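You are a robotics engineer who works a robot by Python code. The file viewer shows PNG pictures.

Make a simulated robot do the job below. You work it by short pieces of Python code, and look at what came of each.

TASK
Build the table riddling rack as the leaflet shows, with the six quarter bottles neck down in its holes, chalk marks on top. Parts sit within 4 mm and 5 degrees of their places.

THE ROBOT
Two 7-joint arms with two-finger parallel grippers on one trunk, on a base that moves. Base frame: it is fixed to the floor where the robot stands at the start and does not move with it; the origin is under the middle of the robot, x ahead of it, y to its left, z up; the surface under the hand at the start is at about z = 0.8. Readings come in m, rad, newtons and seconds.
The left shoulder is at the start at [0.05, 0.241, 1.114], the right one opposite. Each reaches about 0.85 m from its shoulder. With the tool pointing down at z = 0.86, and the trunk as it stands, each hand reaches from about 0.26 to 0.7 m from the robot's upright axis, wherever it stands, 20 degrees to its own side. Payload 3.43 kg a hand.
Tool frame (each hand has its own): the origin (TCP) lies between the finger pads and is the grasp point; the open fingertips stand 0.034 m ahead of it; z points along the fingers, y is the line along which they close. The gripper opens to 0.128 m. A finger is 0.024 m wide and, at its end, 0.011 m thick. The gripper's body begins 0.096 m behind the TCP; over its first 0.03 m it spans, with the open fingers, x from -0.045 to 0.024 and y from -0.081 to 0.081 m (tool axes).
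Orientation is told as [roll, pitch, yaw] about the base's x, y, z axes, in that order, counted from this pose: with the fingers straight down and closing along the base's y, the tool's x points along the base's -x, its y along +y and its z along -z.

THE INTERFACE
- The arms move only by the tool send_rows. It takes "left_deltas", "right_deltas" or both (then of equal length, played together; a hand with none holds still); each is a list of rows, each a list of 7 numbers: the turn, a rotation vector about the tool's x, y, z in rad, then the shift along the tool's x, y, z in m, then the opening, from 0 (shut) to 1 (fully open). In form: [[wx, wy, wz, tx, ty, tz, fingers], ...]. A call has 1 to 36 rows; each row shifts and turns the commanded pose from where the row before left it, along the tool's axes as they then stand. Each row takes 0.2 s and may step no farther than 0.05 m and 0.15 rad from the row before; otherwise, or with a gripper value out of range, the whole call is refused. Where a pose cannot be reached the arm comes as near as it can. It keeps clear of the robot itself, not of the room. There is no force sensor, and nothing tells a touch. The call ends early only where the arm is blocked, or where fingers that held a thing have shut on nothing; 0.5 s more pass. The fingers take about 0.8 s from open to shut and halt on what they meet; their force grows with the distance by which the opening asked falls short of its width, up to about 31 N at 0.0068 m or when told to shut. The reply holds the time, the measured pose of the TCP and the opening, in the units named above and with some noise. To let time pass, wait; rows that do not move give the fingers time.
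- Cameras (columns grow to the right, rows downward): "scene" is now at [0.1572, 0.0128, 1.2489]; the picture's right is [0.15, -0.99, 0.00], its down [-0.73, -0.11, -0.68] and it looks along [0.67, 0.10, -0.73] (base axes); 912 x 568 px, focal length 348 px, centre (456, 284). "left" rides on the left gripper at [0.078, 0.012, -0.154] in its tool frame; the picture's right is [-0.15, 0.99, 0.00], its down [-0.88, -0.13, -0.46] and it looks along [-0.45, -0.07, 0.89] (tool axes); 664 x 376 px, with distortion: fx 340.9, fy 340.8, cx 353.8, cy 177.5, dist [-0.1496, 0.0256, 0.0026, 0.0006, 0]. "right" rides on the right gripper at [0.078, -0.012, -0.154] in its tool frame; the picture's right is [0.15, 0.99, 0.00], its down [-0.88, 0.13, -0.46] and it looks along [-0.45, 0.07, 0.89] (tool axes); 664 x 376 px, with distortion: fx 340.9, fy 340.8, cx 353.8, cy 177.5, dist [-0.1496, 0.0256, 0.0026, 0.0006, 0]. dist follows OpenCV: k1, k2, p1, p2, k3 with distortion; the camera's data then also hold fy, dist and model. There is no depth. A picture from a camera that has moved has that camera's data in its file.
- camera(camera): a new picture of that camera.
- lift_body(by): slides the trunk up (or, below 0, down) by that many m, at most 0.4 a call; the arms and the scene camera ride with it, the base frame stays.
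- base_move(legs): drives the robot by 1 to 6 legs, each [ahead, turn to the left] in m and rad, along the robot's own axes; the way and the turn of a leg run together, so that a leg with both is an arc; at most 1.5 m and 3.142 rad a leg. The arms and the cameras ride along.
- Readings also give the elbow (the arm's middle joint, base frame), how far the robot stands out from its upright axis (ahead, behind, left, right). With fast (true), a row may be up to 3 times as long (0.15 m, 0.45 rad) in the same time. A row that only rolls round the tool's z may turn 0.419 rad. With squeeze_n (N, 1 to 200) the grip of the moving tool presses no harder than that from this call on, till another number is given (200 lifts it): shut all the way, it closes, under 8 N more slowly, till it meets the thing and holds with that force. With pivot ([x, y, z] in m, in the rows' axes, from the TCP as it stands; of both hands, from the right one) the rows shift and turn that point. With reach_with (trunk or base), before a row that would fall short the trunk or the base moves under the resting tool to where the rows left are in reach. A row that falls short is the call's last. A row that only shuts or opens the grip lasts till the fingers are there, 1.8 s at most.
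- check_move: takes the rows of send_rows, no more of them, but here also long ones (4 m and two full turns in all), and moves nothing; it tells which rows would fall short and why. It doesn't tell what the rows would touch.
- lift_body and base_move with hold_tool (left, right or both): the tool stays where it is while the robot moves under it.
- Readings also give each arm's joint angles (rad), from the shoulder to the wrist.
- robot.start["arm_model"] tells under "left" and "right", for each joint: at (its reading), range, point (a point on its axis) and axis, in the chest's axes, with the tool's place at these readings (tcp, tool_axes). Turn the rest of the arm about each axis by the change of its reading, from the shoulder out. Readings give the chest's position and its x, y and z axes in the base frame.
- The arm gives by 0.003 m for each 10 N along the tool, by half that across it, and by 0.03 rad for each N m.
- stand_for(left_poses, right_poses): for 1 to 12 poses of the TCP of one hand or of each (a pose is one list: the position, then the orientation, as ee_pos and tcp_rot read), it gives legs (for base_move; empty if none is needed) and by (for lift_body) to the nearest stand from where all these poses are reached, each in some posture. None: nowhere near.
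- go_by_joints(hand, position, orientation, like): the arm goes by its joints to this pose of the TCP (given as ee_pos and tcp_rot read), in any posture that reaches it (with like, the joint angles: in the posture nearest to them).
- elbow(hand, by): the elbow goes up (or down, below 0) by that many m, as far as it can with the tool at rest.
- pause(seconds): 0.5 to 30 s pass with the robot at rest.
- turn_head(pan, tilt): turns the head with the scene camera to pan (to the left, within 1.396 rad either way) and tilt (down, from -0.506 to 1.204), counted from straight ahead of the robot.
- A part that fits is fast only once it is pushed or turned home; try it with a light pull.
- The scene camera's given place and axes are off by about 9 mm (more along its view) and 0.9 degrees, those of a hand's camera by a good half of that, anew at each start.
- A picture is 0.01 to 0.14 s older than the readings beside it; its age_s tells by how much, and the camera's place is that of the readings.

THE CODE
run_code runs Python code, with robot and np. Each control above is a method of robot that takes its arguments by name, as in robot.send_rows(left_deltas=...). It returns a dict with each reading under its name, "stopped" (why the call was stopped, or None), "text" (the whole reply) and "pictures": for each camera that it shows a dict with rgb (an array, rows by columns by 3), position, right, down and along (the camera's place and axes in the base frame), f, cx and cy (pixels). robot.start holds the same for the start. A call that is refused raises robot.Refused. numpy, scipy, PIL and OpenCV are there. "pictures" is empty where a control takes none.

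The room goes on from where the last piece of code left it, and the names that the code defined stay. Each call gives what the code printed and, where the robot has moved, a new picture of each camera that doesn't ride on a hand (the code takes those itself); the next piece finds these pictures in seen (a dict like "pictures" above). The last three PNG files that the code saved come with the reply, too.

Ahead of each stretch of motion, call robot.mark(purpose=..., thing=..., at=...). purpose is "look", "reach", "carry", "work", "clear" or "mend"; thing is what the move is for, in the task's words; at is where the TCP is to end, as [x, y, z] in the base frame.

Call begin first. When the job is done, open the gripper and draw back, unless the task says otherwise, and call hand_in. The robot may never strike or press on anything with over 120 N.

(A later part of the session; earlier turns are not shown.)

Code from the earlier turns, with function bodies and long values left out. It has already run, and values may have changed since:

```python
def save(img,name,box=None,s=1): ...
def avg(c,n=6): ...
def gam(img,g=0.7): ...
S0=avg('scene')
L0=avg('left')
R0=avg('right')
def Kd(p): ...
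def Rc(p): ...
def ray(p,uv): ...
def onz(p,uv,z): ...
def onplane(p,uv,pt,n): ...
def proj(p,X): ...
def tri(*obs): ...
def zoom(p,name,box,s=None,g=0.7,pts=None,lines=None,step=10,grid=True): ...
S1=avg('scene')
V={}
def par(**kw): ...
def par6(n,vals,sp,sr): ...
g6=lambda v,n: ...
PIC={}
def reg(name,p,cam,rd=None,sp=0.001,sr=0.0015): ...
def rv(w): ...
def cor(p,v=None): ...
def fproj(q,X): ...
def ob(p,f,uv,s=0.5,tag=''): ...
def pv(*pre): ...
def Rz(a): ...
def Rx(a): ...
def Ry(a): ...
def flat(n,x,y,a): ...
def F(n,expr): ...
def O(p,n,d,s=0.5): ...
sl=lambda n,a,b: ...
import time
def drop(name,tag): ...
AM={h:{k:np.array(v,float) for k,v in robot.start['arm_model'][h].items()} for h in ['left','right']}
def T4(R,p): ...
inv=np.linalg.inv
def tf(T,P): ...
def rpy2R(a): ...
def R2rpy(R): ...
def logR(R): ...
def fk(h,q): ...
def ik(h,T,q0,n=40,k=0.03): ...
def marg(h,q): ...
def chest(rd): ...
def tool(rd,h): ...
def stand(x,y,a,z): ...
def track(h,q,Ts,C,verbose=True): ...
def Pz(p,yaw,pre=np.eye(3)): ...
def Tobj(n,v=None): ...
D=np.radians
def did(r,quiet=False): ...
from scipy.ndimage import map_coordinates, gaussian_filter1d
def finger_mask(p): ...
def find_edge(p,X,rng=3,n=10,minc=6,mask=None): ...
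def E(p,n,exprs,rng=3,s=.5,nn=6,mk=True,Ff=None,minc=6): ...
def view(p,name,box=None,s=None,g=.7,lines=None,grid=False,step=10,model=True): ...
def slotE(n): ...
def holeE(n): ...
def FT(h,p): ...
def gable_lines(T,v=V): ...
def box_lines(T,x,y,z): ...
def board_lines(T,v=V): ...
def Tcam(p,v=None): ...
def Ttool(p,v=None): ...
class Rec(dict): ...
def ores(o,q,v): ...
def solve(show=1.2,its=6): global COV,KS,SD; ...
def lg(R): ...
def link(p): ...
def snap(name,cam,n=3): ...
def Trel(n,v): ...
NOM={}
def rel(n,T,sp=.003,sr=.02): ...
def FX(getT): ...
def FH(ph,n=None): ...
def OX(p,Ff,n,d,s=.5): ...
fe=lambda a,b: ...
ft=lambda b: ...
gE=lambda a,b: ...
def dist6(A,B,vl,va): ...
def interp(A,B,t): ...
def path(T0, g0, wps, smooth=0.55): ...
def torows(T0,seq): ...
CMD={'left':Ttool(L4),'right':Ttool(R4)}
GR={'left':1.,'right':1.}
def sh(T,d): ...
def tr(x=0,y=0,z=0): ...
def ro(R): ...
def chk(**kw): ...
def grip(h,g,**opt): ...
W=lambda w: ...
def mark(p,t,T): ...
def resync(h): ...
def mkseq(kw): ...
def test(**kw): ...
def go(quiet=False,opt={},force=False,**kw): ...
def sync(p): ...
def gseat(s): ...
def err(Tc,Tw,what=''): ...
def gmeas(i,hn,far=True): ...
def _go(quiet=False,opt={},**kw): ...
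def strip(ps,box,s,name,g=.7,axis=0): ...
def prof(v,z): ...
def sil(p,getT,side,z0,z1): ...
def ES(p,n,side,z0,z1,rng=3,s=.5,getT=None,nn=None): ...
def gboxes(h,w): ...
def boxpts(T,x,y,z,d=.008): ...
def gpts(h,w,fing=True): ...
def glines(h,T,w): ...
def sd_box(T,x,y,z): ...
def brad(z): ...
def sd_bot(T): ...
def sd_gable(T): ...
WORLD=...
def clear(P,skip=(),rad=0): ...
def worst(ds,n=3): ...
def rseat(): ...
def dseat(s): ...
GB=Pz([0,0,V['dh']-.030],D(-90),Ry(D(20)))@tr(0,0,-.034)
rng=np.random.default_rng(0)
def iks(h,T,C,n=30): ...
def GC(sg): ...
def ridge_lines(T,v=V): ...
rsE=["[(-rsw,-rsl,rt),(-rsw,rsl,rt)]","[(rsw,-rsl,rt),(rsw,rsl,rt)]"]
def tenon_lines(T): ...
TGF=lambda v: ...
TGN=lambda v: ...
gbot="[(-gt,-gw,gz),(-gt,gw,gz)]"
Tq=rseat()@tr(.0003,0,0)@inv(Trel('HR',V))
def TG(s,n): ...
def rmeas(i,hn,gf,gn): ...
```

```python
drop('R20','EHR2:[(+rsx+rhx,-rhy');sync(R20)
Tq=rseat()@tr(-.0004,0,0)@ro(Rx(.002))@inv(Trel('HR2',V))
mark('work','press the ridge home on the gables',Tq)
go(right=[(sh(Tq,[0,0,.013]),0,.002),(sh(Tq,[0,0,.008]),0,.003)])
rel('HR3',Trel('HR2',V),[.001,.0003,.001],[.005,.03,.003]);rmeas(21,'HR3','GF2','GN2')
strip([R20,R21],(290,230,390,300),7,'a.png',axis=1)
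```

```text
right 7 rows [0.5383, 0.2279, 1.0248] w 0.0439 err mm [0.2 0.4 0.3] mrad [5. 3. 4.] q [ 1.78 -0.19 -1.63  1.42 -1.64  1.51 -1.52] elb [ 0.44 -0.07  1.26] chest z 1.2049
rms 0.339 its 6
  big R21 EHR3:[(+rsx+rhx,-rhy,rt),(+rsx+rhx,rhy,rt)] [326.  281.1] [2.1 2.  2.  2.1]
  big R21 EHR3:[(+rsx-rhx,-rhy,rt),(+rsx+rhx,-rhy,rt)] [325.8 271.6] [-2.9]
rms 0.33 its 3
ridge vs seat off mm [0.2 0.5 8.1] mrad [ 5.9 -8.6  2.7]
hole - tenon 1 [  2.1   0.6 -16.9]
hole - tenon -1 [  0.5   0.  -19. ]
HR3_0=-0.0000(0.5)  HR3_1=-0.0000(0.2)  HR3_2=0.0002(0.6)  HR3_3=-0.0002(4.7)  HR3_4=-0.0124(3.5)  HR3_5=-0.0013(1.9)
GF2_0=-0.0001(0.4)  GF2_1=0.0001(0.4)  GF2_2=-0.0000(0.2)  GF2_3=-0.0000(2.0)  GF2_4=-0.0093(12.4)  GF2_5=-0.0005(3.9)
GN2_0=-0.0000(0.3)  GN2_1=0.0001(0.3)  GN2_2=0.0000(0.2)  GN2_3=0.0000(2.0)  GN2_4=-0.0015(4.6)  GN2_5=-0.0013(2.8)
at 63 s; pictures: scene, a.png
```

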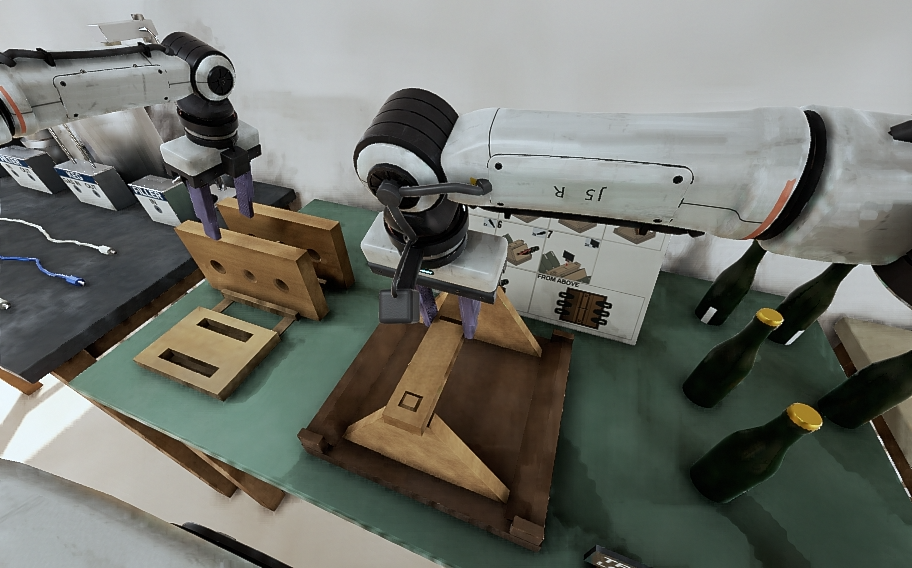

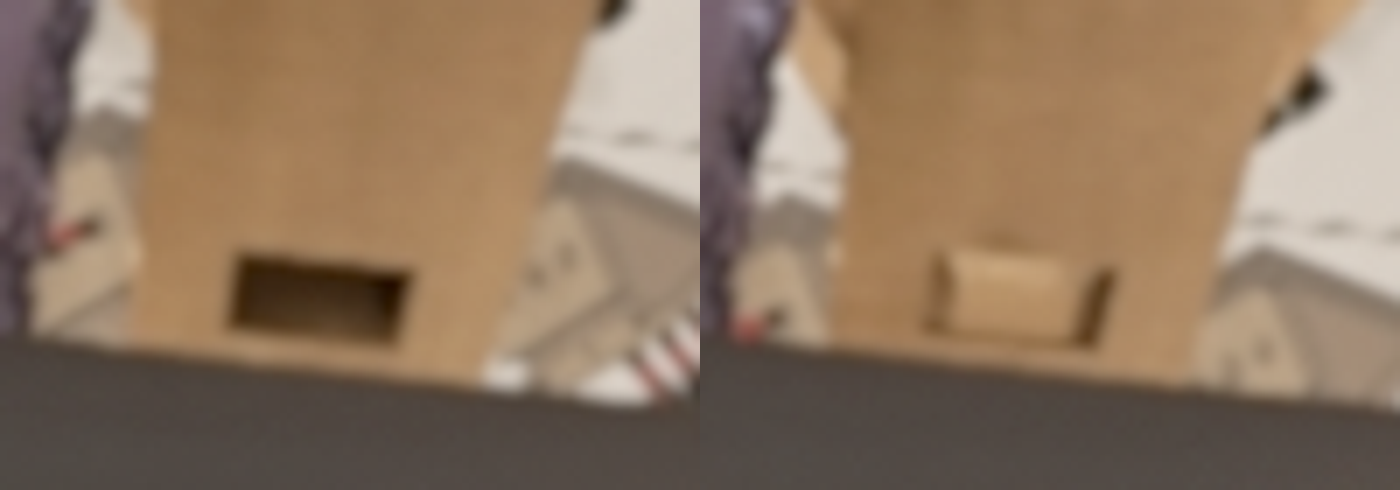

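```python
drop('R21','EHR3');drop('S21','EHR3')
go(right=[(sh(Tq,[0,0,-.006]),0,.004)])
snap('R22','right');snap('S22','scene')
LL=ridge_lines(rseat())
view(S22,'b.png',(340,290,500,450),lines=LL);view(R22,'a.png',(240,130,460,300),lines=LL)
err(Ttool(R22)@Trel('HR2',V),rseat())
```

```text
right 6 rows [0.5388, 0.2279, 1.018] w 0.0439 err mm [0.7 0.4 7.5] mrad [-5. -5.  5.] q [ 1.77 -0.2  -1.64  1.42 -1.65  1.5  -1.51] elb [ 0.44 -0.07  1.26] chest z 1.2063
b.png box (340, 290, 500, 450) scale 6.562
a.png box (240, 130, 460, 300) scale 6.176
 off mm [-0.9  1.3  1.5] mrad [-1.  -5.5  3.1]
at 65 s; pictures: scene, b.png, a.png
```

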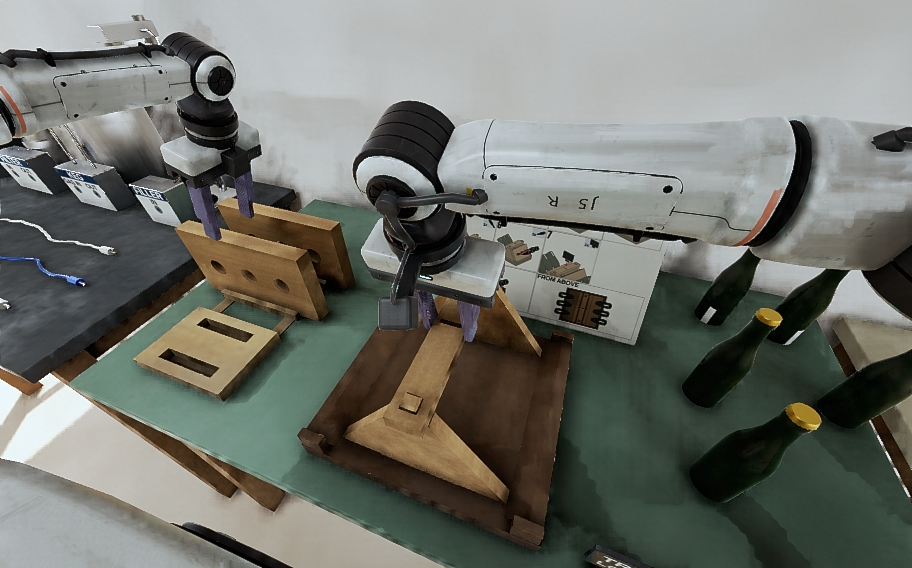

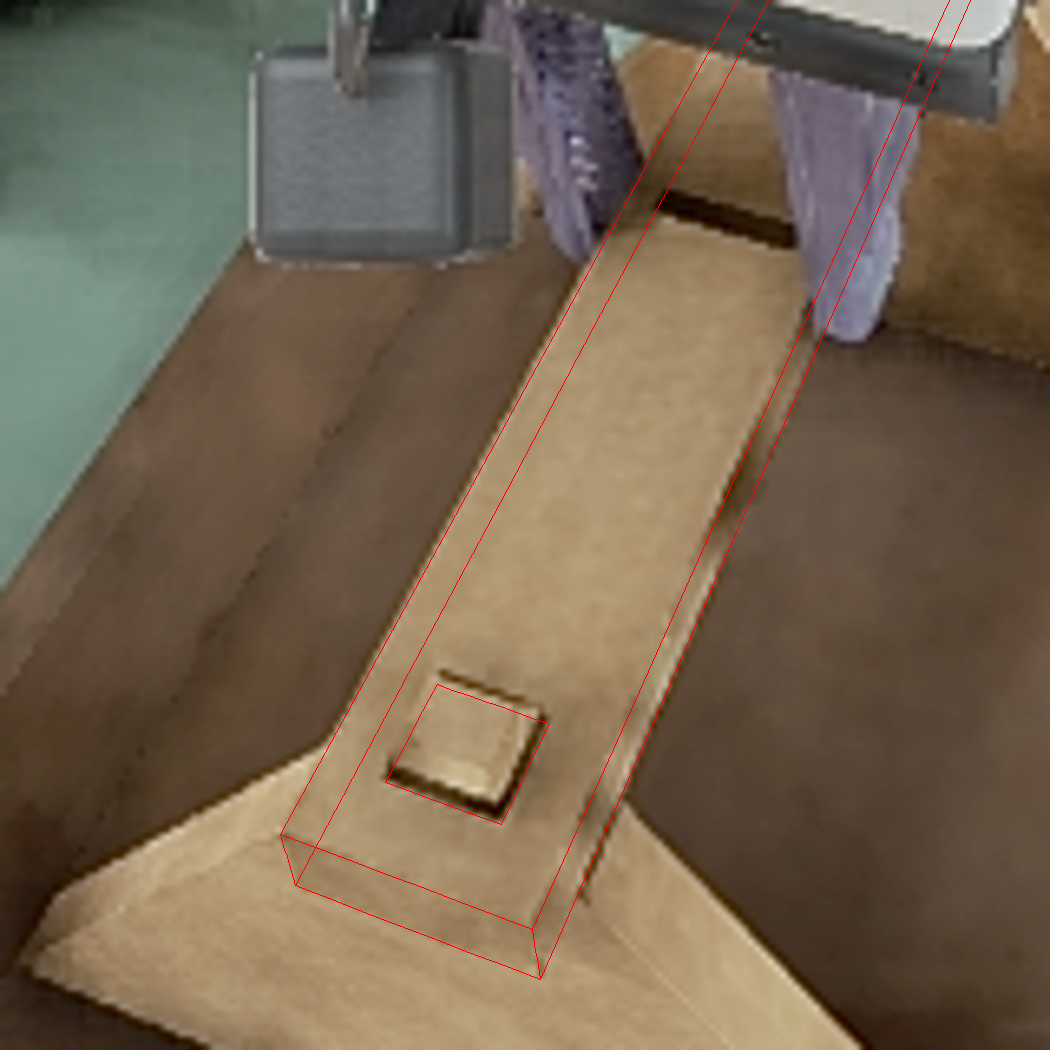

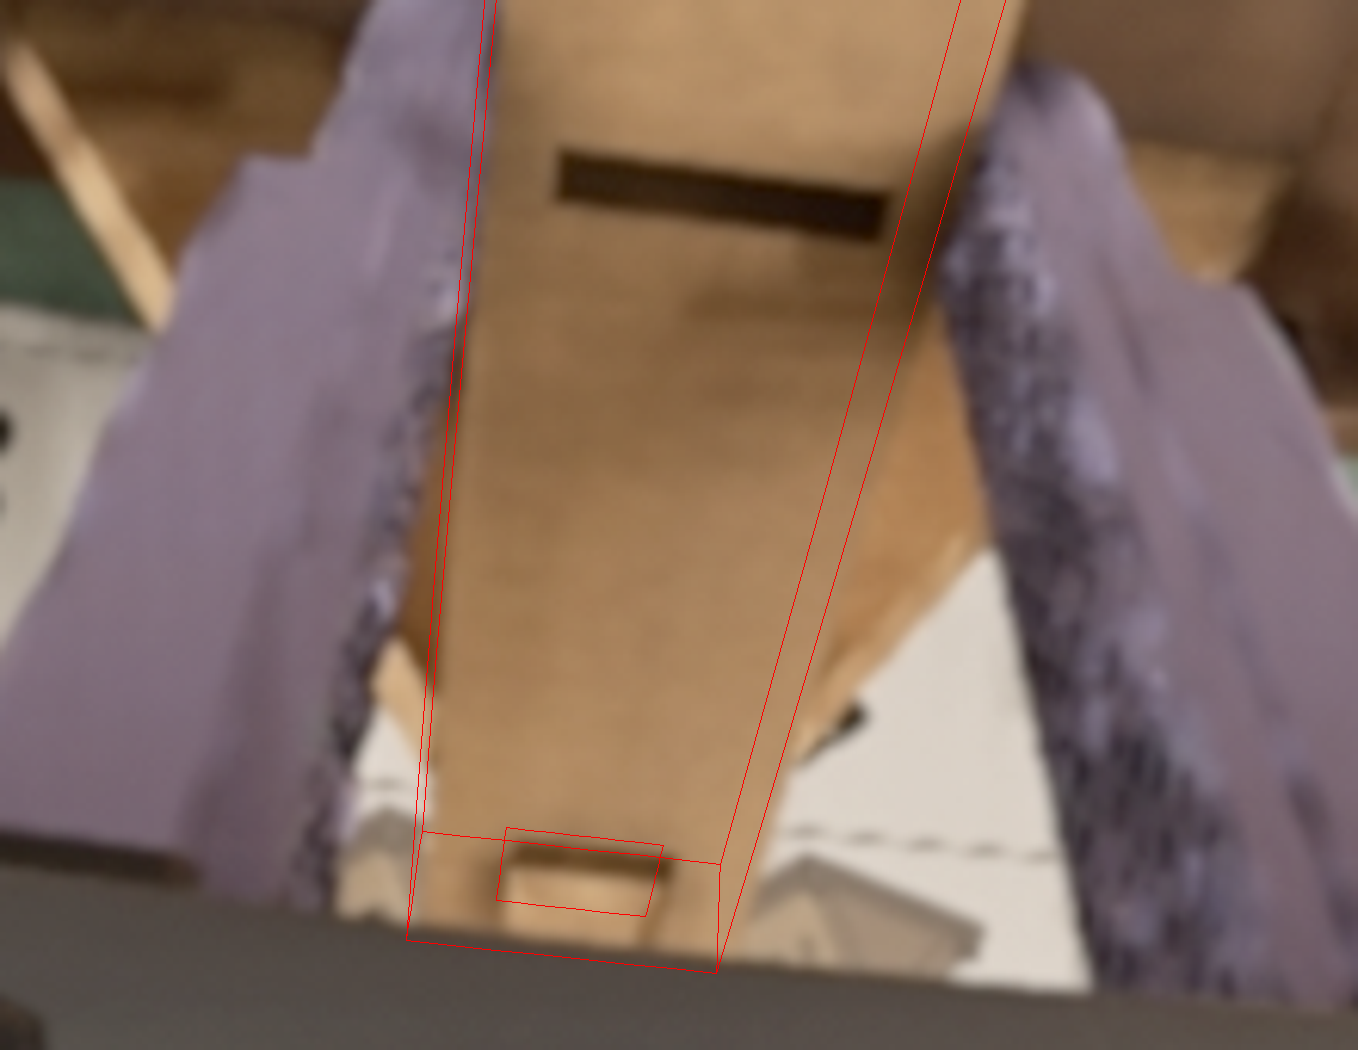

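```python
rel('HR4',Trel('HR2',V),[.0007,.0003,.0007],[.005,.02,.003]);Fh=FH(R22,'HR4')
E(S22,'GN2',[gE('+','-'),gbot],2,.5,Ff=FX(TG(-1,'GN2')))
E(S22,'B',["[(-bl,-bw,0),(-bl,bw,0)]"],2,.4)
for a in [(S22,'T2',1,.01,.185),(S22,'T2',-1,.01,.185)]: ES(*a,rng=2,s=1)
E(S22,'HR4',["[(-.1,rw,rt),(-.03,rw,rt)]","[(-.1,-rw,0),(-.04,-rw,0)]",holeE('-')[1]]+["[(-rsw,-.008,rt),(-rsw,rsl,rt)]","[(rsw,-.008,rt),(rsw,rsl,rt)]"],1.5,.4,Ff=Fh,mk=False)
E(R22,'HR4',["[(-.08,-rw,rt),(-.02,-rw,rt)]","[(-.08,rw,rt),(-.02,rw,rt)]",holeE('+')[1]]+rsE,2,.5,Ff=Fh)
E(R22,'B',["[(bpo,-bpY,bph),(bpo,-bpy,bph)]","[(bpo,bpY,bph),(bpo,bpy,bph)]"],2.5,.6)
solve(2);T=Ttool(R22)@Trel('HR4',V);err(T,rseat());pv('HR4','g','rt','bh')
view(S22,'b.png',(370,370,460,450),model=False);strip([R21,R22],(290,200,400,290),6,'a.png',axis=1)
```

```text
rms 0.324 its 3
 off mm [-0.2  0.4  0.7] mrad [-0.2 -2.6  2. ]
HR4_0=0.0002(0.5)  HR4_1=0.0000(0.2)  HR4_2=-0.0000(0.5)  HR4_3=0.0001(4.8)  HR4_4=0.0023(3.4)  HR4_5=-0.0002(2.5)
gt=0.0090(0.0)  gw=0.1245(0.2)  gv=0.0231(0.3)  gh=0.1446(0.4)  gz=0.0211(0.5)  gn=0.0261(0.8)  gnw=0.0099(0.4)  gl=0.0600(0.6)
rt=0.0179(0.4)
bh=0.0278(0.4)
b.png box (370, 370, 460, 450) scale 13.125
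at 65 s; pictures: b.png, a.png
```

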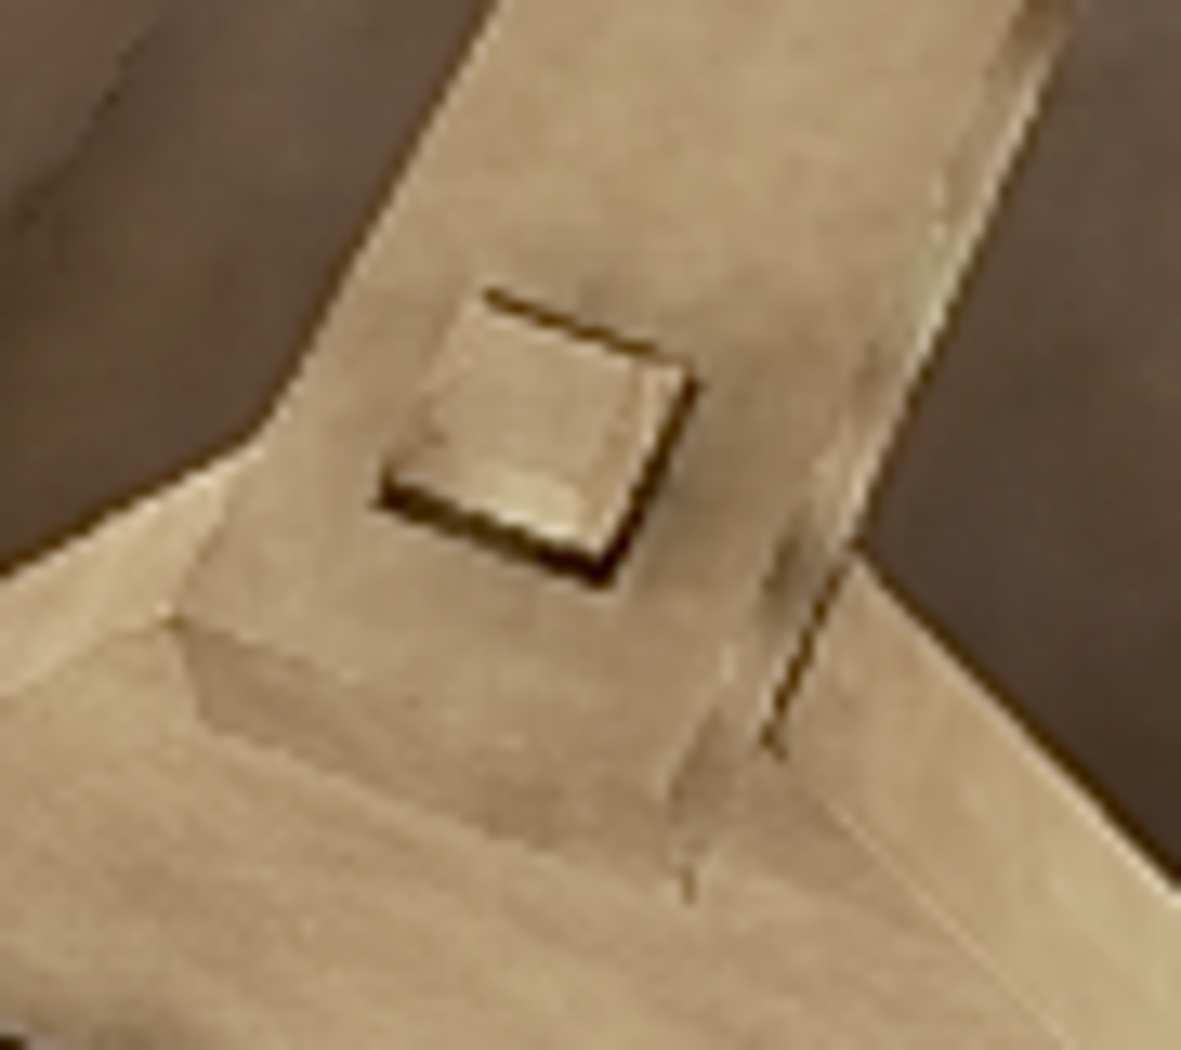

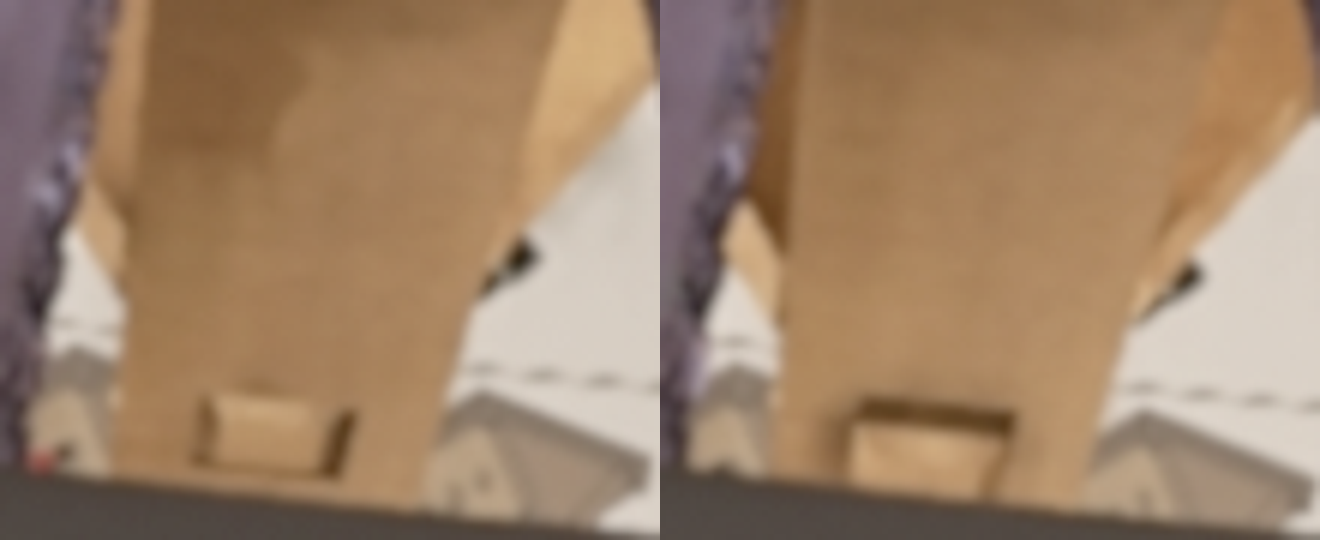

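```python
def oncyl(p,uv,T,r=.0272):
    q=cor(p);o=tf(inv(T),q['position']);d=T[:3,:3].T@ray(q,uv)
    a=d[:2]@d[:2];b=o[:2]@d[:2];c=o[:2]@o[:2]-r*r;t=(-b-np.sqrt(max(0,b*b-a*c)))/a;X=o+t*d
    return round(np.degrees(np.arctan2(X[1],X[0]))%360,1),round(X[2],4)
def unwrap(p,T,z0=-.003,z1=.045,r=.0272):
    q=cor(p);a=D(np.arange(0,360,1.));z=np.arange(z0,z1,.0005);A,Z=np.meshgrid(a,z)
    X=np.c_[r*np.cos(A).ravel(),r*np.sin(A).ravel(),Z.ravel()];uv=fproj(q,tf(T,X))
    im=np.stack([map_coordinates(p['rgb'][...,c].astype(float),[uv[:,1],uv[:,0]],order=1) for c in range(3)],-1).reshape(len(z),360,3)
    o=tf(inv(T),q['position']);vis=o[0]*np.cos(a)+o[1]*np.sin(a)>r
    im[:,~vis]=(0,0,90);im[:3,::30]=(255,0,0);return im.astype(np.uint8)
rows=[unwrap(p,Tobj(n)) for p,n in [(S0,'T1'),(S3,'T1'),(S0,'T2'),(R0,'T2'),(S0,'T5'),(S3,'T5'),(S4,'T6'),(R4,'T6'),(R17,'T3'),(R17,'T4')]]
save(np.concatenate([np.concatenate(rows[:5]),np.concatenate(rows[5:])],1),'a.png',s=2)
for r_ in rows[:8]:
    m=r_[20:50].mean((0,2));i=np.where(m>(m.max()+30)/2)[0];print(i.min(),i.max(),i.mean().round(1))
```

```text
93 116 104.5
92 116 104.0
229 240 234.5
217 236 226.5
192 218 205.0
193 219 206.0
134 158 146.0
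135 161 148.0
at 65 s; pictures: a.png
```

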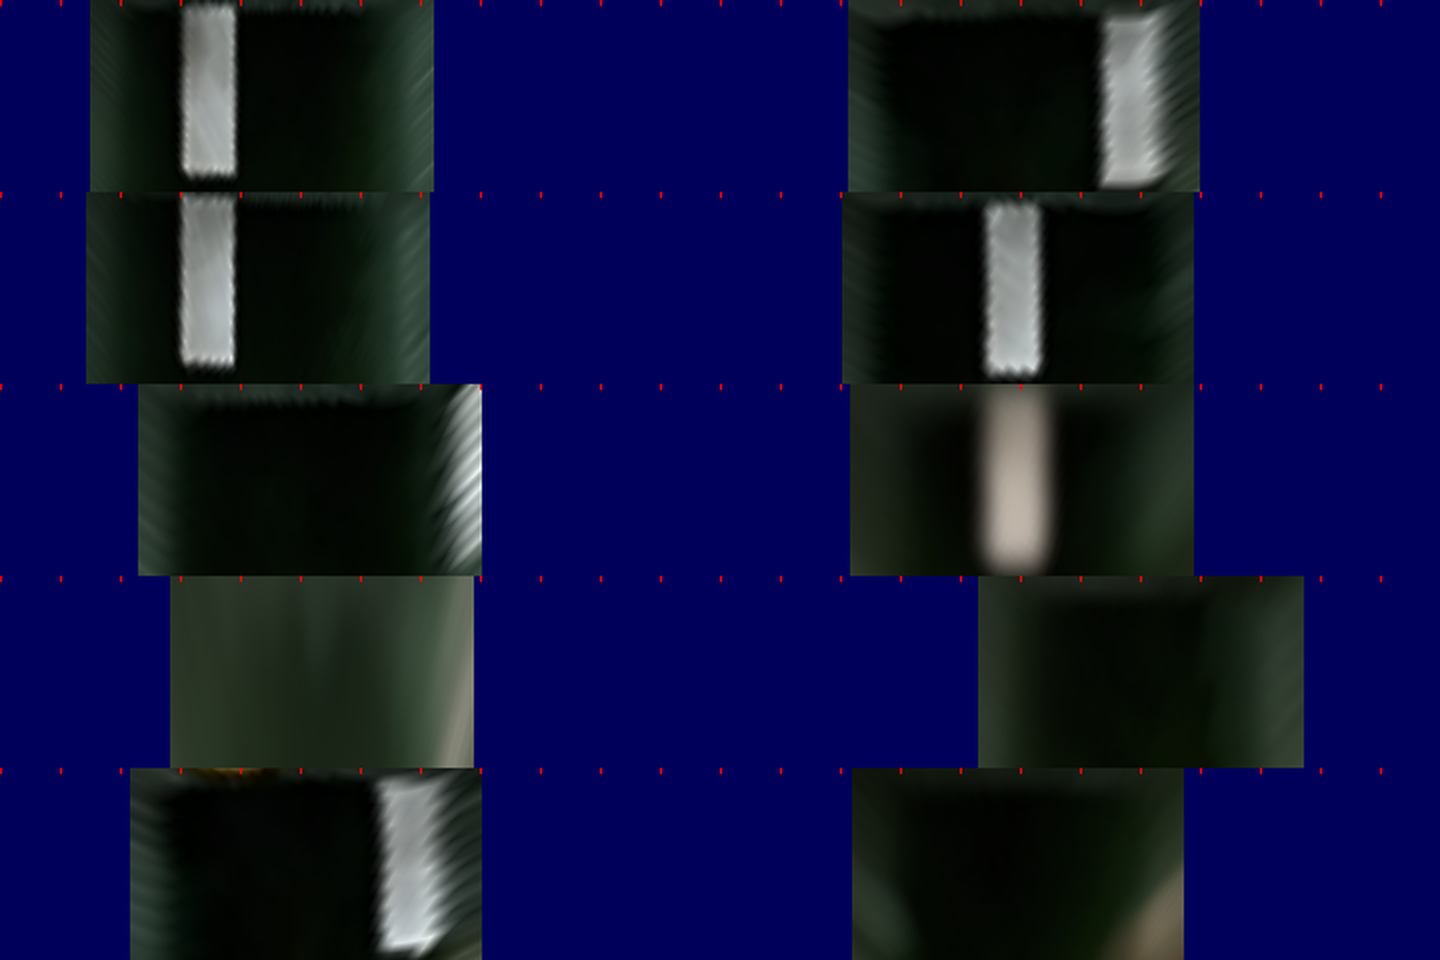

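```python
MU={'T1':104.3,'T2':234,'T5':204,'T6':146.5,'T3':0,'T4':-30}
def Tbot(n): return Tobj(n)@ro(Rz(D(MU[n])))
LOUT=.137
def bseat(s,k,Tb=None):  # k=+1 far hole
    Tb=dseat(s) if Tb is None else Tb
    return Tb@T4(np.array([[0,0,1],[0,-1,0],[1,0,0.]]).T,[-V['dt']-LOUT,s*k*V['ds'],V['dz']])
def GS(phi,tau,h,c,dep=.012):
    e=np.array([np.cos(D(phi)),np.sin(D(phi)),0]);z=-(e*np.cos(D(tau))+np.array([0,0,np.sin(D(tau))]))
    x=c*(np.array([0,0,np.cos(D(tau))])-e*np.sin(D(tau)));return T4(np.array([x,np.cross(z,x),z]).T,[0,0,h])@tr(0,0,-dep)
WORLD['ridge']=sd_box(rseat(),(-.145,.145),(-.022,.022),(0,.018))
WORLD['DR']=sd_box(dseat(-1),(-.016,.016),(-.145,.145),(0,.16));WORLD['DL']=sd_box(dseat(1),(-.016,.016),(-.145,.145),(0,.16))
print(bseat(-1,1),bseat(1,1))
def armpts(h,q,C):
    P=tf(C,fk(h,q)[1]);t=np.linspace(0,1,10)[:,None]
    return np.r_[P[1]+t*(P[3]-P[1]),P[3]+t*(P[4]-P[3]),P[4]+t*(P[5]-P[4])],np.r_[np.full(10,.075),np.full(10,.07),np.linspace(.055,.045,10)]
def clr(P,keys,rad=0): return min((WORLD[k](P)-rad).min() for k in keys)
rack=['DR','DL','ridge','gN','gF','base','railR','railL','table','leaf','sign']
Pg=gpts('right',.07)[::2]
for c in (1,-1):
  for tau,h in [(0,.06),(0,.07),(10,.04),(10,.06),(20,.04),(20,.06),(25,.05),(30,.04)]:
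    g=GS(0,tau,h,c);tb=tf(g,Pg)[:,2].min()
    print('cam',c,'tau',tau,'h',h,'table',round(tb*1e3),'|',*[f"{phi}:"+'/'.join(str(round(1e3*clr(tf(bseat(-1,k_)@GS(phi,tau,h,c),Pg),rack))) for k_ in (1,0,-1)) for phi in (30,0,-20,-40,-60,-90)])
```

```text
[[ 0.0448  0.9969  0.0639  0.6101]
 [ 0.5724 -0.0781  0.8163  0.005 ]
 [ 0.8188  0.     -0.5741  0.9946]
 [ 0.      0.      0.      1.    ]] [[-0.0448 -0.9969 -0.0639  0.6439]
 [-0.5724  0.0781 -0.8163  0.4366]
 [ 0.8188  0.     -0.5741  0.9946]
 [ 0.      0.      0.      1.    ]]
cam 1 tau 0 h 0.06 table 8 | 30:27/22/22 0:40/40/35 -20:27/27/24 -40:3/3/36 -60:-15/-4/52 -90:-16/11/38
cam 1 tau 0 h 0.07 table 18 | 30:22/16/16 0:35/35/29 -20:21/21/19 -40:-4/-4/34 -60:-15/-4/46 -90:-15/11/38
cam 1 tau 10 h 0.04 table 11 | 30:8/6/6 0:22/22/17 -20:10/10/6 -40:-8/-8/21 -60:-16/-16/53 -90:-16/-7/36
cam 1 tau 10 h 0.06 table 31 | 30:-1/-6/-6 0:10/10/6 -20:-2/-2/-4 -40:-8/-9/21 -60:-16/-9/36 -90:-16/1/31
cam 1 tau 20 h 0.04 table 21 | 30:-9/-9/-9 0:-9/-9/-9 -20:-9/-9/-9 -40:-8/-8/12 -60:-14/-10/35 -90:-14/-9/22
cam 1 tau 20 h 0.06 table 41 | 30:-9/-9/-9 0:-8/-8/-8 -20:-9/-9/-8 -40:-9/-9/14 -60:-14/-13/16 -90:-14/-11/21
cam 1 tau 25 h 0.05 table 30 | 30:-9/-8/-8 0:-9/-9/-9 -20:-9/-9/-9 -40:-8/-8/6 -60:-16/-16/16 -90:-16/-12/15
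cam 1 tau 30 h 0.04 table 19 | 30:-9/-9/-9 0:-8/-8/-8 -20:-9/-9/-9 -40:-9/-9/2 -60:-15/-15/12 -90:-15/-15/8
cam -1 tau 0 h 0.06 table -49 | 30:36/33/33 0:51/51/51 -20:44/44/44 -40:27/27/35 -60:25/25/43 -90:25/19/38
cam -1 tau 0 h 0.07 table -39 | 30:30/26/26 0:41/41/41 -20:38/38/38 -40:19/19/29 -60:15/15/38 -90:15/15/38
cam -1 tau 10 h 0.04 table -35 | 30:29/27/27 0:44/44/44 -20:35/35/35 -40:23/23/28 -60:16/16/35 -90:12/19/36
cam -1 tau 10 h 0.06 table -15 | 30:16/12/12 0:27/27/27 -20:25/25/25 -40:4/4/15 -60:-4/-3/26 -90:-4/0/31
cam -1 tau 20 h 0.04 table 1 | 30:6/5/5 0:23/23/23 -20:13/13/13 -40:2/2/5 -60:-11/-11/14 -90:-11/-8/22
cam -1 tau 20 h 0.06 table 21 | 30:1/-2/-2 0:5/5/5 -20:1/1/1 -40:-9/-9/2 -60:-16/-16/13 -90:-16/-16/21
cam -1 tau 25 h 0.05 table 29 | 30:-3/-8/-8 0:2/2/2 -20:-2/-2/-2 -40:-15/-15/-5 -60:-15/-15/6 -90:-15/-15/15
cam -1 tau 30 h 0.04 table 19 | 30:-8/-11/-11 0:-3/-3/-3 -20:-6/-6/-6 -40:-15/-15/-11 -60:-15/-15/-2 -90:-16/-15/8
at 65 s; pictures: none, as the robot has not moved
```

```python
def best(h,T,C,keys,n=14):
    lo,hi=AM[h]['range'].T;out=[]
    for i in range(n):
        q0=rng.uniform(lo,hi);q0[:4]=[rng.uniform(.3,2.2),rng.uniform(0,1.5),rng.uniform(-2.4,-.5),1.5]
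        q,e=ik(h,inv(C)@T,q0,40)
        if e<1e-3:
            P,rad=armpts(h,q,C);c=clr(P,keys,rad);m=marg(h,q).min();out.append((min(m,c*8),m,c,q))
    if not out: return 'none'
    o=max(out,key=lambda a:a[0]);return f"m{o[1]:.2f} c{o[2]*1e3:.0f} {o[3].round(1)}"
t=time.time()
C=stand(.109,.118,-.07,1.204)
for phi in (20,0,-25,-45,-70):
    print('place',phi,[best('right',bseat(-1,k_)@GS(phi,0,.07,1),C,rack) for k_ in (1,0,-1)])
for zc in (1.204,1.1):
  C=stand(.109,.118,-.07,zc)
  for n,oth in [('T2',['T5','T6']),('T5',['T6']),('T6',[])]:
    keys=oth+['table','table2','leaf','sign','base','railR']
    for phi in ((0,-25,-50,-75) if n=='T2' else (20,0,-25,-45)):
        T=Tbot(n)@GS(phi,0,.07,1);print(zc,n,phi,'hand',round(1e3*clr(tf(T,Pg),keys)),best('right',T,C,keys))
print(time.time()-t)
```

```text
place 20 ['none', 'm0.02 c102 [ 1.7 -0.4 -2.2  0.7 -1.   1.9 -0.5]', 'm0.12 c107 [ 1.8 -0.3 -2.2  1.2 -0.9  1.8 -0.2]']
place 0 ['m0.06 c114 [ 1.6 -0.3 -1.8  0.7  1.4 -1.9  2.6]', 'm0.17 c119 [ 1.7 -0.2 -2.   1.2 -1.4  1.8 -0.2]', 'm0.18 c114 [ 1.8 -0.2 -2.   1.5 -1.2  1.8  0. ]']
place -25 ['m0.23 c100 [ 1.7 -0.2 -1.9  1.3 -1.9  1.8 -0.2]', 'm0.09 c93 [ 1.7 -0.2 -1.9  1.6 -1.8  1.9  0. ]', 'm0.13 c103 [ 1.8 -0.2 -1.9  1.8 -1.6  1.9  0.3]']
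place -45 ['m0.24 c64 [ 1.8 -0.2 -2.1  1.7 -2.1  1.7  0.1]', 'm0.11 c70 [ 1.9 -0.3 -2.1  1.9 -1.9  1.7  0.3]', 'm0.06 c80 [-0.  -0.3 -1.1  2.   1.9  1.9 -1.4]']
place -70 ['m0.32 c23 [ 0.2 -0.1 -0.9  1.9 -1.  -1.4  1.9]', 'm0.40 c57 [ 0.1  0.  -1.2  2.  -1.1 -1.6  2. ]', 'm0.37 c136 [-0.1  0.  -1.3  2.1 -1.3 -1.6  2. ]']
1.204 T2 0 hand 18 m0.26 c25 [ 0.7  1.2 -1.6  1.5 -2.6 -1.   0.4]
1.204 T2 -25 hand 18 m0.67 c25 [ 0.5  1.3 -1.6  1.8 -1.9 -0.9 -0.3]
1.204 T2 -50 hand 4 m0.50 c37 [ 0.4  1.1 -1.6  2.  -1.3 -1.2 -0.9]
1.204 T2 -75 hand -11 m0.24 c26 [ 0.5  0.8 -1.7  2.   2.1  1.8  2. ]
1.204 T5 20 hand 18 none
1.204 T5 0 hand 18 none
1.204 T5 -25 hand 18 none
1.204 T5 -45 hand 18 m0.46 c25 [ 0.8  0.4 -1.   0.5 -1.4 -0.6 -0.6]
1.204 T6 20 hand 18 m0.59 c25 [ 0.8  0.3 -0.8  0.6 -1.5 -0.5 -0.8]
1.204 T6 0 hand -5 none
1.204 T6 -25 hand -29 none
1.204 T6 -45 hand -58 none
1.1 T2 0 hand 18 m0.41 c25 [ 1.   1.5 -1.8  1.8  0.5  0.9 -2.6]
1.1 T2 -25 hand 18 m0.35 c25 [ 0.6  1.5 -1.5  2.2 -1.8 -0.7 -0.4]
1.1 T2 -50 hand 4 m0.15 c37 [ 1.3  1.2 -2.4  2.4  2.1  1.4  2.2]
1.1 T2 -75 hand -11 m0.18 c26 [ 0.3  0.9 -1.3  2.3  2.1  1.6  1.6]
1.1 T5 20 hand 18 none
1.1 T5 0 hand 18 none
1.1 T5 -25 hand 18 m0.76 c25 [ 0.8  0.7 -0.8  0.9 -2.1 -0.2 -0. ]
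1.1 T5 -45 hand 18 m0.23 c25 [ 1.5  0.6 -2.3  1.  -0.3 -0.9 -0.6]
1.1 T6 20 hand 18 m0.96 c25 [ 1.   0.6 -1.4  1.1 -0.7 -0.8 -1.1]
1.1 T6 0 hand -5 m0.71 c25 [ 1.2  0.3 -1.7  0.9 -0.3 -1.2 -1.1]
1.1 T6 -25 hand -29 none
1.1 T6 -45 hand -58 none
2.530940055847168
at 65 s; pictures: none, as the robot has not moved
```

```python
def GN(yaw,tl): return Pz([0,0,.176],D(yaw),Ry(D(-tl)))@tr(0,0,-.012)
mark('clear','ridge',sh(Tq,[0,0,.06]))
go(right=[(sh(Tq,[0,0,.0]),0,.01)],quiet=True);grip('right',W(.07))
Tn=Tobj('T3')@GN(-4,15)
mark('reach','first bottle',sh(Tn,[0,0,.075]))
go(right=[(sh(Tq,[0,0,.06]),W(.07),.025),(sh(Tn,[0,0,.08]),W(.06),.045)])
snap('L23','left');snap('S23','scene');snap('R23','right')
dtop=["[(-dt,-dl,dh),(-dt,dl,dh)]","[(dt,-dl,dh),(dt,dl,dh)]"]
E(L23,'D1',["[(-dt,-.06,dh),(-dt,dl,dh)]","[(dt,-.06,dh),(dt,dl,dh)]"],3,.5);E(L23,'D2',["[(-dt,0,dh),(-dt,dl,dh)]","[(dt,-.06,dh),(dt,dl,dh)]"],3,.5)
solve(2);sync(L23);Td=Tobj('D1')@GB;pv('d')
mark('reach','first board of the riddling rack',Td)
go(left=[(Td,W(.055),.022)])
grip('left',0)
snap('L24','left')
view(S23,'a.png',(300,230,600,560),lines=ridge_lines(rseat())+gable_lines(gseat(1))+gable_lines(gseat(-1))+board_lines(dseat(-1)))
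```

```text
right width 0.0698 err mm [ 1.8 -0.1 -0.5] mrad [-1. -4.  4.]
right 14 rows [0.6696, -0.1772, 1.0699] w 0.0599 err mm [ 1.8  0.7 -0.9] mrad [-1. -4.  8.] q [ 1.79  0.76 -1.6   1.48 -1.6   1.51 -2.43] elb [ 0.36 -0.34  1.26] chest z 1.2045
rms 0.323 its 3
dl=0.1449(0.4)  dt=0.0162(0.1)  dh=0.1606(0.5)  ds=0.0799(0.7)  dz=0.0813(0.7)  dr=0.0160(5.0)
left 5 rows [0.6638, 0.6686, 0.965] w 0.0549 err mm [ 0.8  0.6 -0.5] mrad [ 2. -0.  6.] q [ 1.86  1.04 -2.11  1.15  1.47 -1.39 -1.46] elb [0.36 0.6  1.24] chest z 1.2045
left width 0.0318 err mm [ 0.6  0.6 -0.5] mrad [ 2. -0.  4.]
a.png box (300, 230, 600, 560) scale 3.182
at 73 s; pictures: scene, a.png
```

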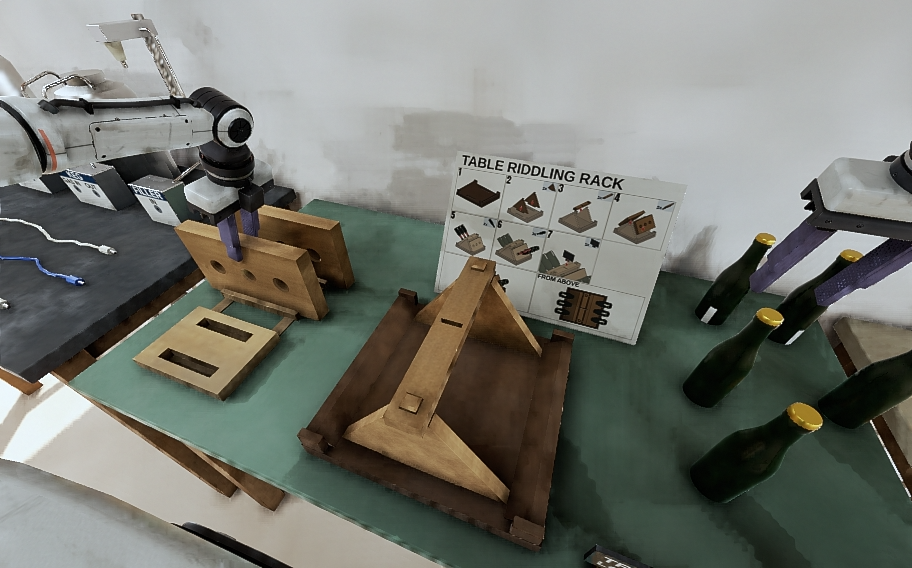

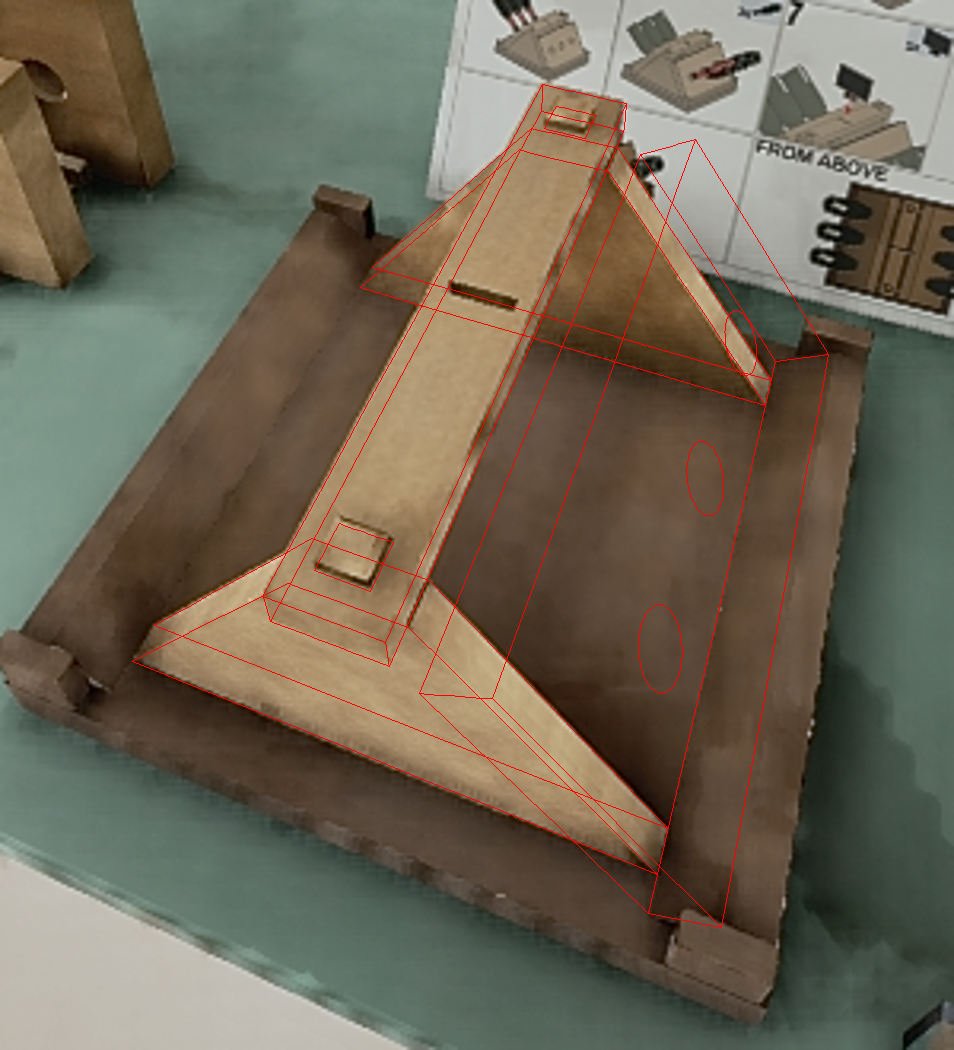

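```python
TB=Tobj('B')
for p,uvs in [(S0,[(460.6,226.4),(465,225),(470.5,223.2),(479.5,224)]),(S1,[(547,180.5),(553,187),(559,194),(688.3,264.3),(703,265),(715,271)]),(R0,[(601,248),(609.5,260)])]:
    print([tf(inv(TB),onplane(cor(p),uv,tf(TB,[V['bpi'],0,0]),TB[:3,0]))[1:].round(4) for uv in uvs])
print('crease',[tf(inv(TB),onz(cor(p),uv,V['zt']+V['bh'])).round(4) for p,uv in [(S0,(280,284)),(S0,(433,295)),(S1,(500,229)),(L0,(456,190)),(S23,(300+720/3.182,230+608/3.182))]])
rel('HD',inv(Ttool(L24))@Tobj('D1'),[.0005,.0012,.001],[.01,.005,.005]);print(NOM['HD'],inv(GB))
Hd=inv(GB)@tr(0,(GB@NOM['HD']@[0,0,.15,1])[1],(GB@NOM['HD']@[0,0,.15,1])[2]-.15)@ro(Rz(np.pi));NOM['HD']=Hd   # turned so that -x is the outer face
def lean(Ts,d): return Ts@tr(-V['dt'],0,0)@ro(Ry(-d))@tr(V['dt'],0,0)
DP=boxpts(np.eye(4),(-.016,.016),(-.145,.145),(0,.16))
def sweep(h,wps,held=None,skip=(),n=4,T0=None,w=None):
    seq=path(CMD[h] if T0 is None else T0,GR[h],wps)
    print('hand',worst([clear(tf(T,gpts(h,w or max(g*.128,.03))),skip) for T,g in seq],n))
    if held is not None: print('held',worst([clear(tf(T,held),skip) for T,g in seq],n))
ds_=dseat(-1);b0=CMD['left']@Hd
mid=TB@tr(0,.30,.12)@ro(Rz(np.pi/2+.35)@Ry(D(15)))
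over1=TB@tr(0,.06,.238)@ro(Rz(np.pi/2)@Ry(D(42)));over2=TB@tr(0,-.05,.235)@ro(Rz(np.pi/2)@Ry(D(42)))
pre=sh(lean(ds_,D(9))@tr(-.004,0,0),[0,0,.042])
wp=[(sh(b0,[0,0,.035]),.013),(sh(b0,[-.05,-.03,.06]),.03),(mid,.04),(over1,.04),(over2,.04),(sh(pre,[0,0,.09]),.035),(pre,.022)]
wps=[(T@inv(Hd),0,v) for T,v in wp]
del WORLD['D1']
sweep('left',wps,tf(Hd,DP),skip=('DR','DL','table'));print(test(left=wps))
```

```text
[array([-0.1351,  0.0355]), array([-0.1436,  0.0403]), array([-0.1541,  0.0462]), array([-0.1713,  0.0472])]
[array([0.1692, 0.0482]), array([0.1515, 0.0414]), array([0.1337, 0.0337]), array([-0.1354,  0.0361]), array([-0.1533,  0.0482]), array([-0.1717,  0.049 ])]
[array([0.1293, 0.0342]), array([0.1226, 0.0672])]
crease [array([-0.0593,  0.1255,  0.0277]), array([-0.0276, -0.1273,  0.0277]), array([-0.0195,  0.1362,  0.0277]), array([0.004 , 0.1256, 0.0277]), array([-0.0119, -0.1257,  0.0277])]
[[-0.0048  0.9391  0.3437 -0.0445]
 [ 1.      0.0045  0.0016 -0.001 ]
 [-0.0001  0.3437 -0.9391  0.1566]
 [ 0.      0.      0.      1.    ]] [[-0.      0.9397  0.342  -0.0446]
 [ 1.      0.      0.      0.    ]
 [-0.      0.342  -0.9397  0.1565]
 [ 0.      0.      0.      1.    ]]
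hand [('ridge', 27), ('D2', 52), ('gN', 75), ('gF', 102)]
held [('railR', 19), ('D2', 21), ('gF', 27), ('gN', 27)]
every row is in reach
at 73 s; pictures: scene
```

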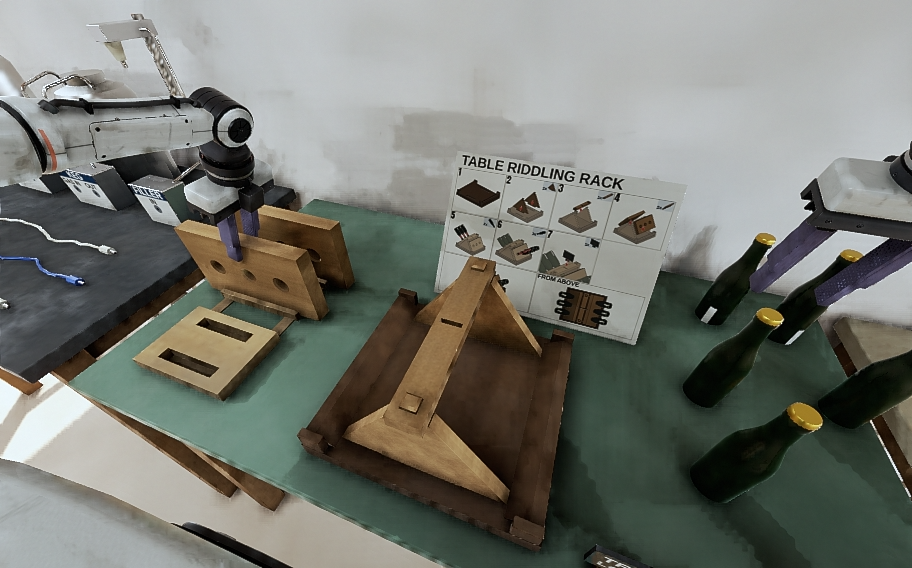

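```python
mark('carry','first board to the right side of the rack',lean(ds_,D(8))@inv(Hd))
mid2=interp(mid,over1,.3)
wpa=[(sh(b0,[0,0,.035]),.013),(sh(b0,[-.065,-.03,.06]),.03),(mid,.04),(mid2,.04)]
go(left=[(T@inv(Hd),0,v) for T,v in wpa])
snap('L25','left');snap('S25','scene')
Tb=Ttool(L25)@Trel('HD',V);LL=board_lines(Tb@ro(Rz(np.pi)))
u=proj(cor(S25),tf(Tb,[0,0,.08]));view(S25,'a.png',(int(u[0]-130),int(u[1]-120),int(u[0]+130),int(u[1]+120)),lines=LL);view(L25,'b.png',lines=LL)
```

```text
left 18 rows [0.5462, 0.517, 1.1085] w 0.0318 err mm [1.  1.4 0.2] mrad [7. 2. 2.] q [ 2.38  1.67 -1.95  1.94  1.8  -1.51 -2.51] elb [0.19 0.67 1.19] chest z 1.2043
a.png box (149, 140, 409, 380) scale 4.375
b.png box (0, 0, 664, 376) scale 2.108
at 77 s; pictures: scene, a.png, b.png
```

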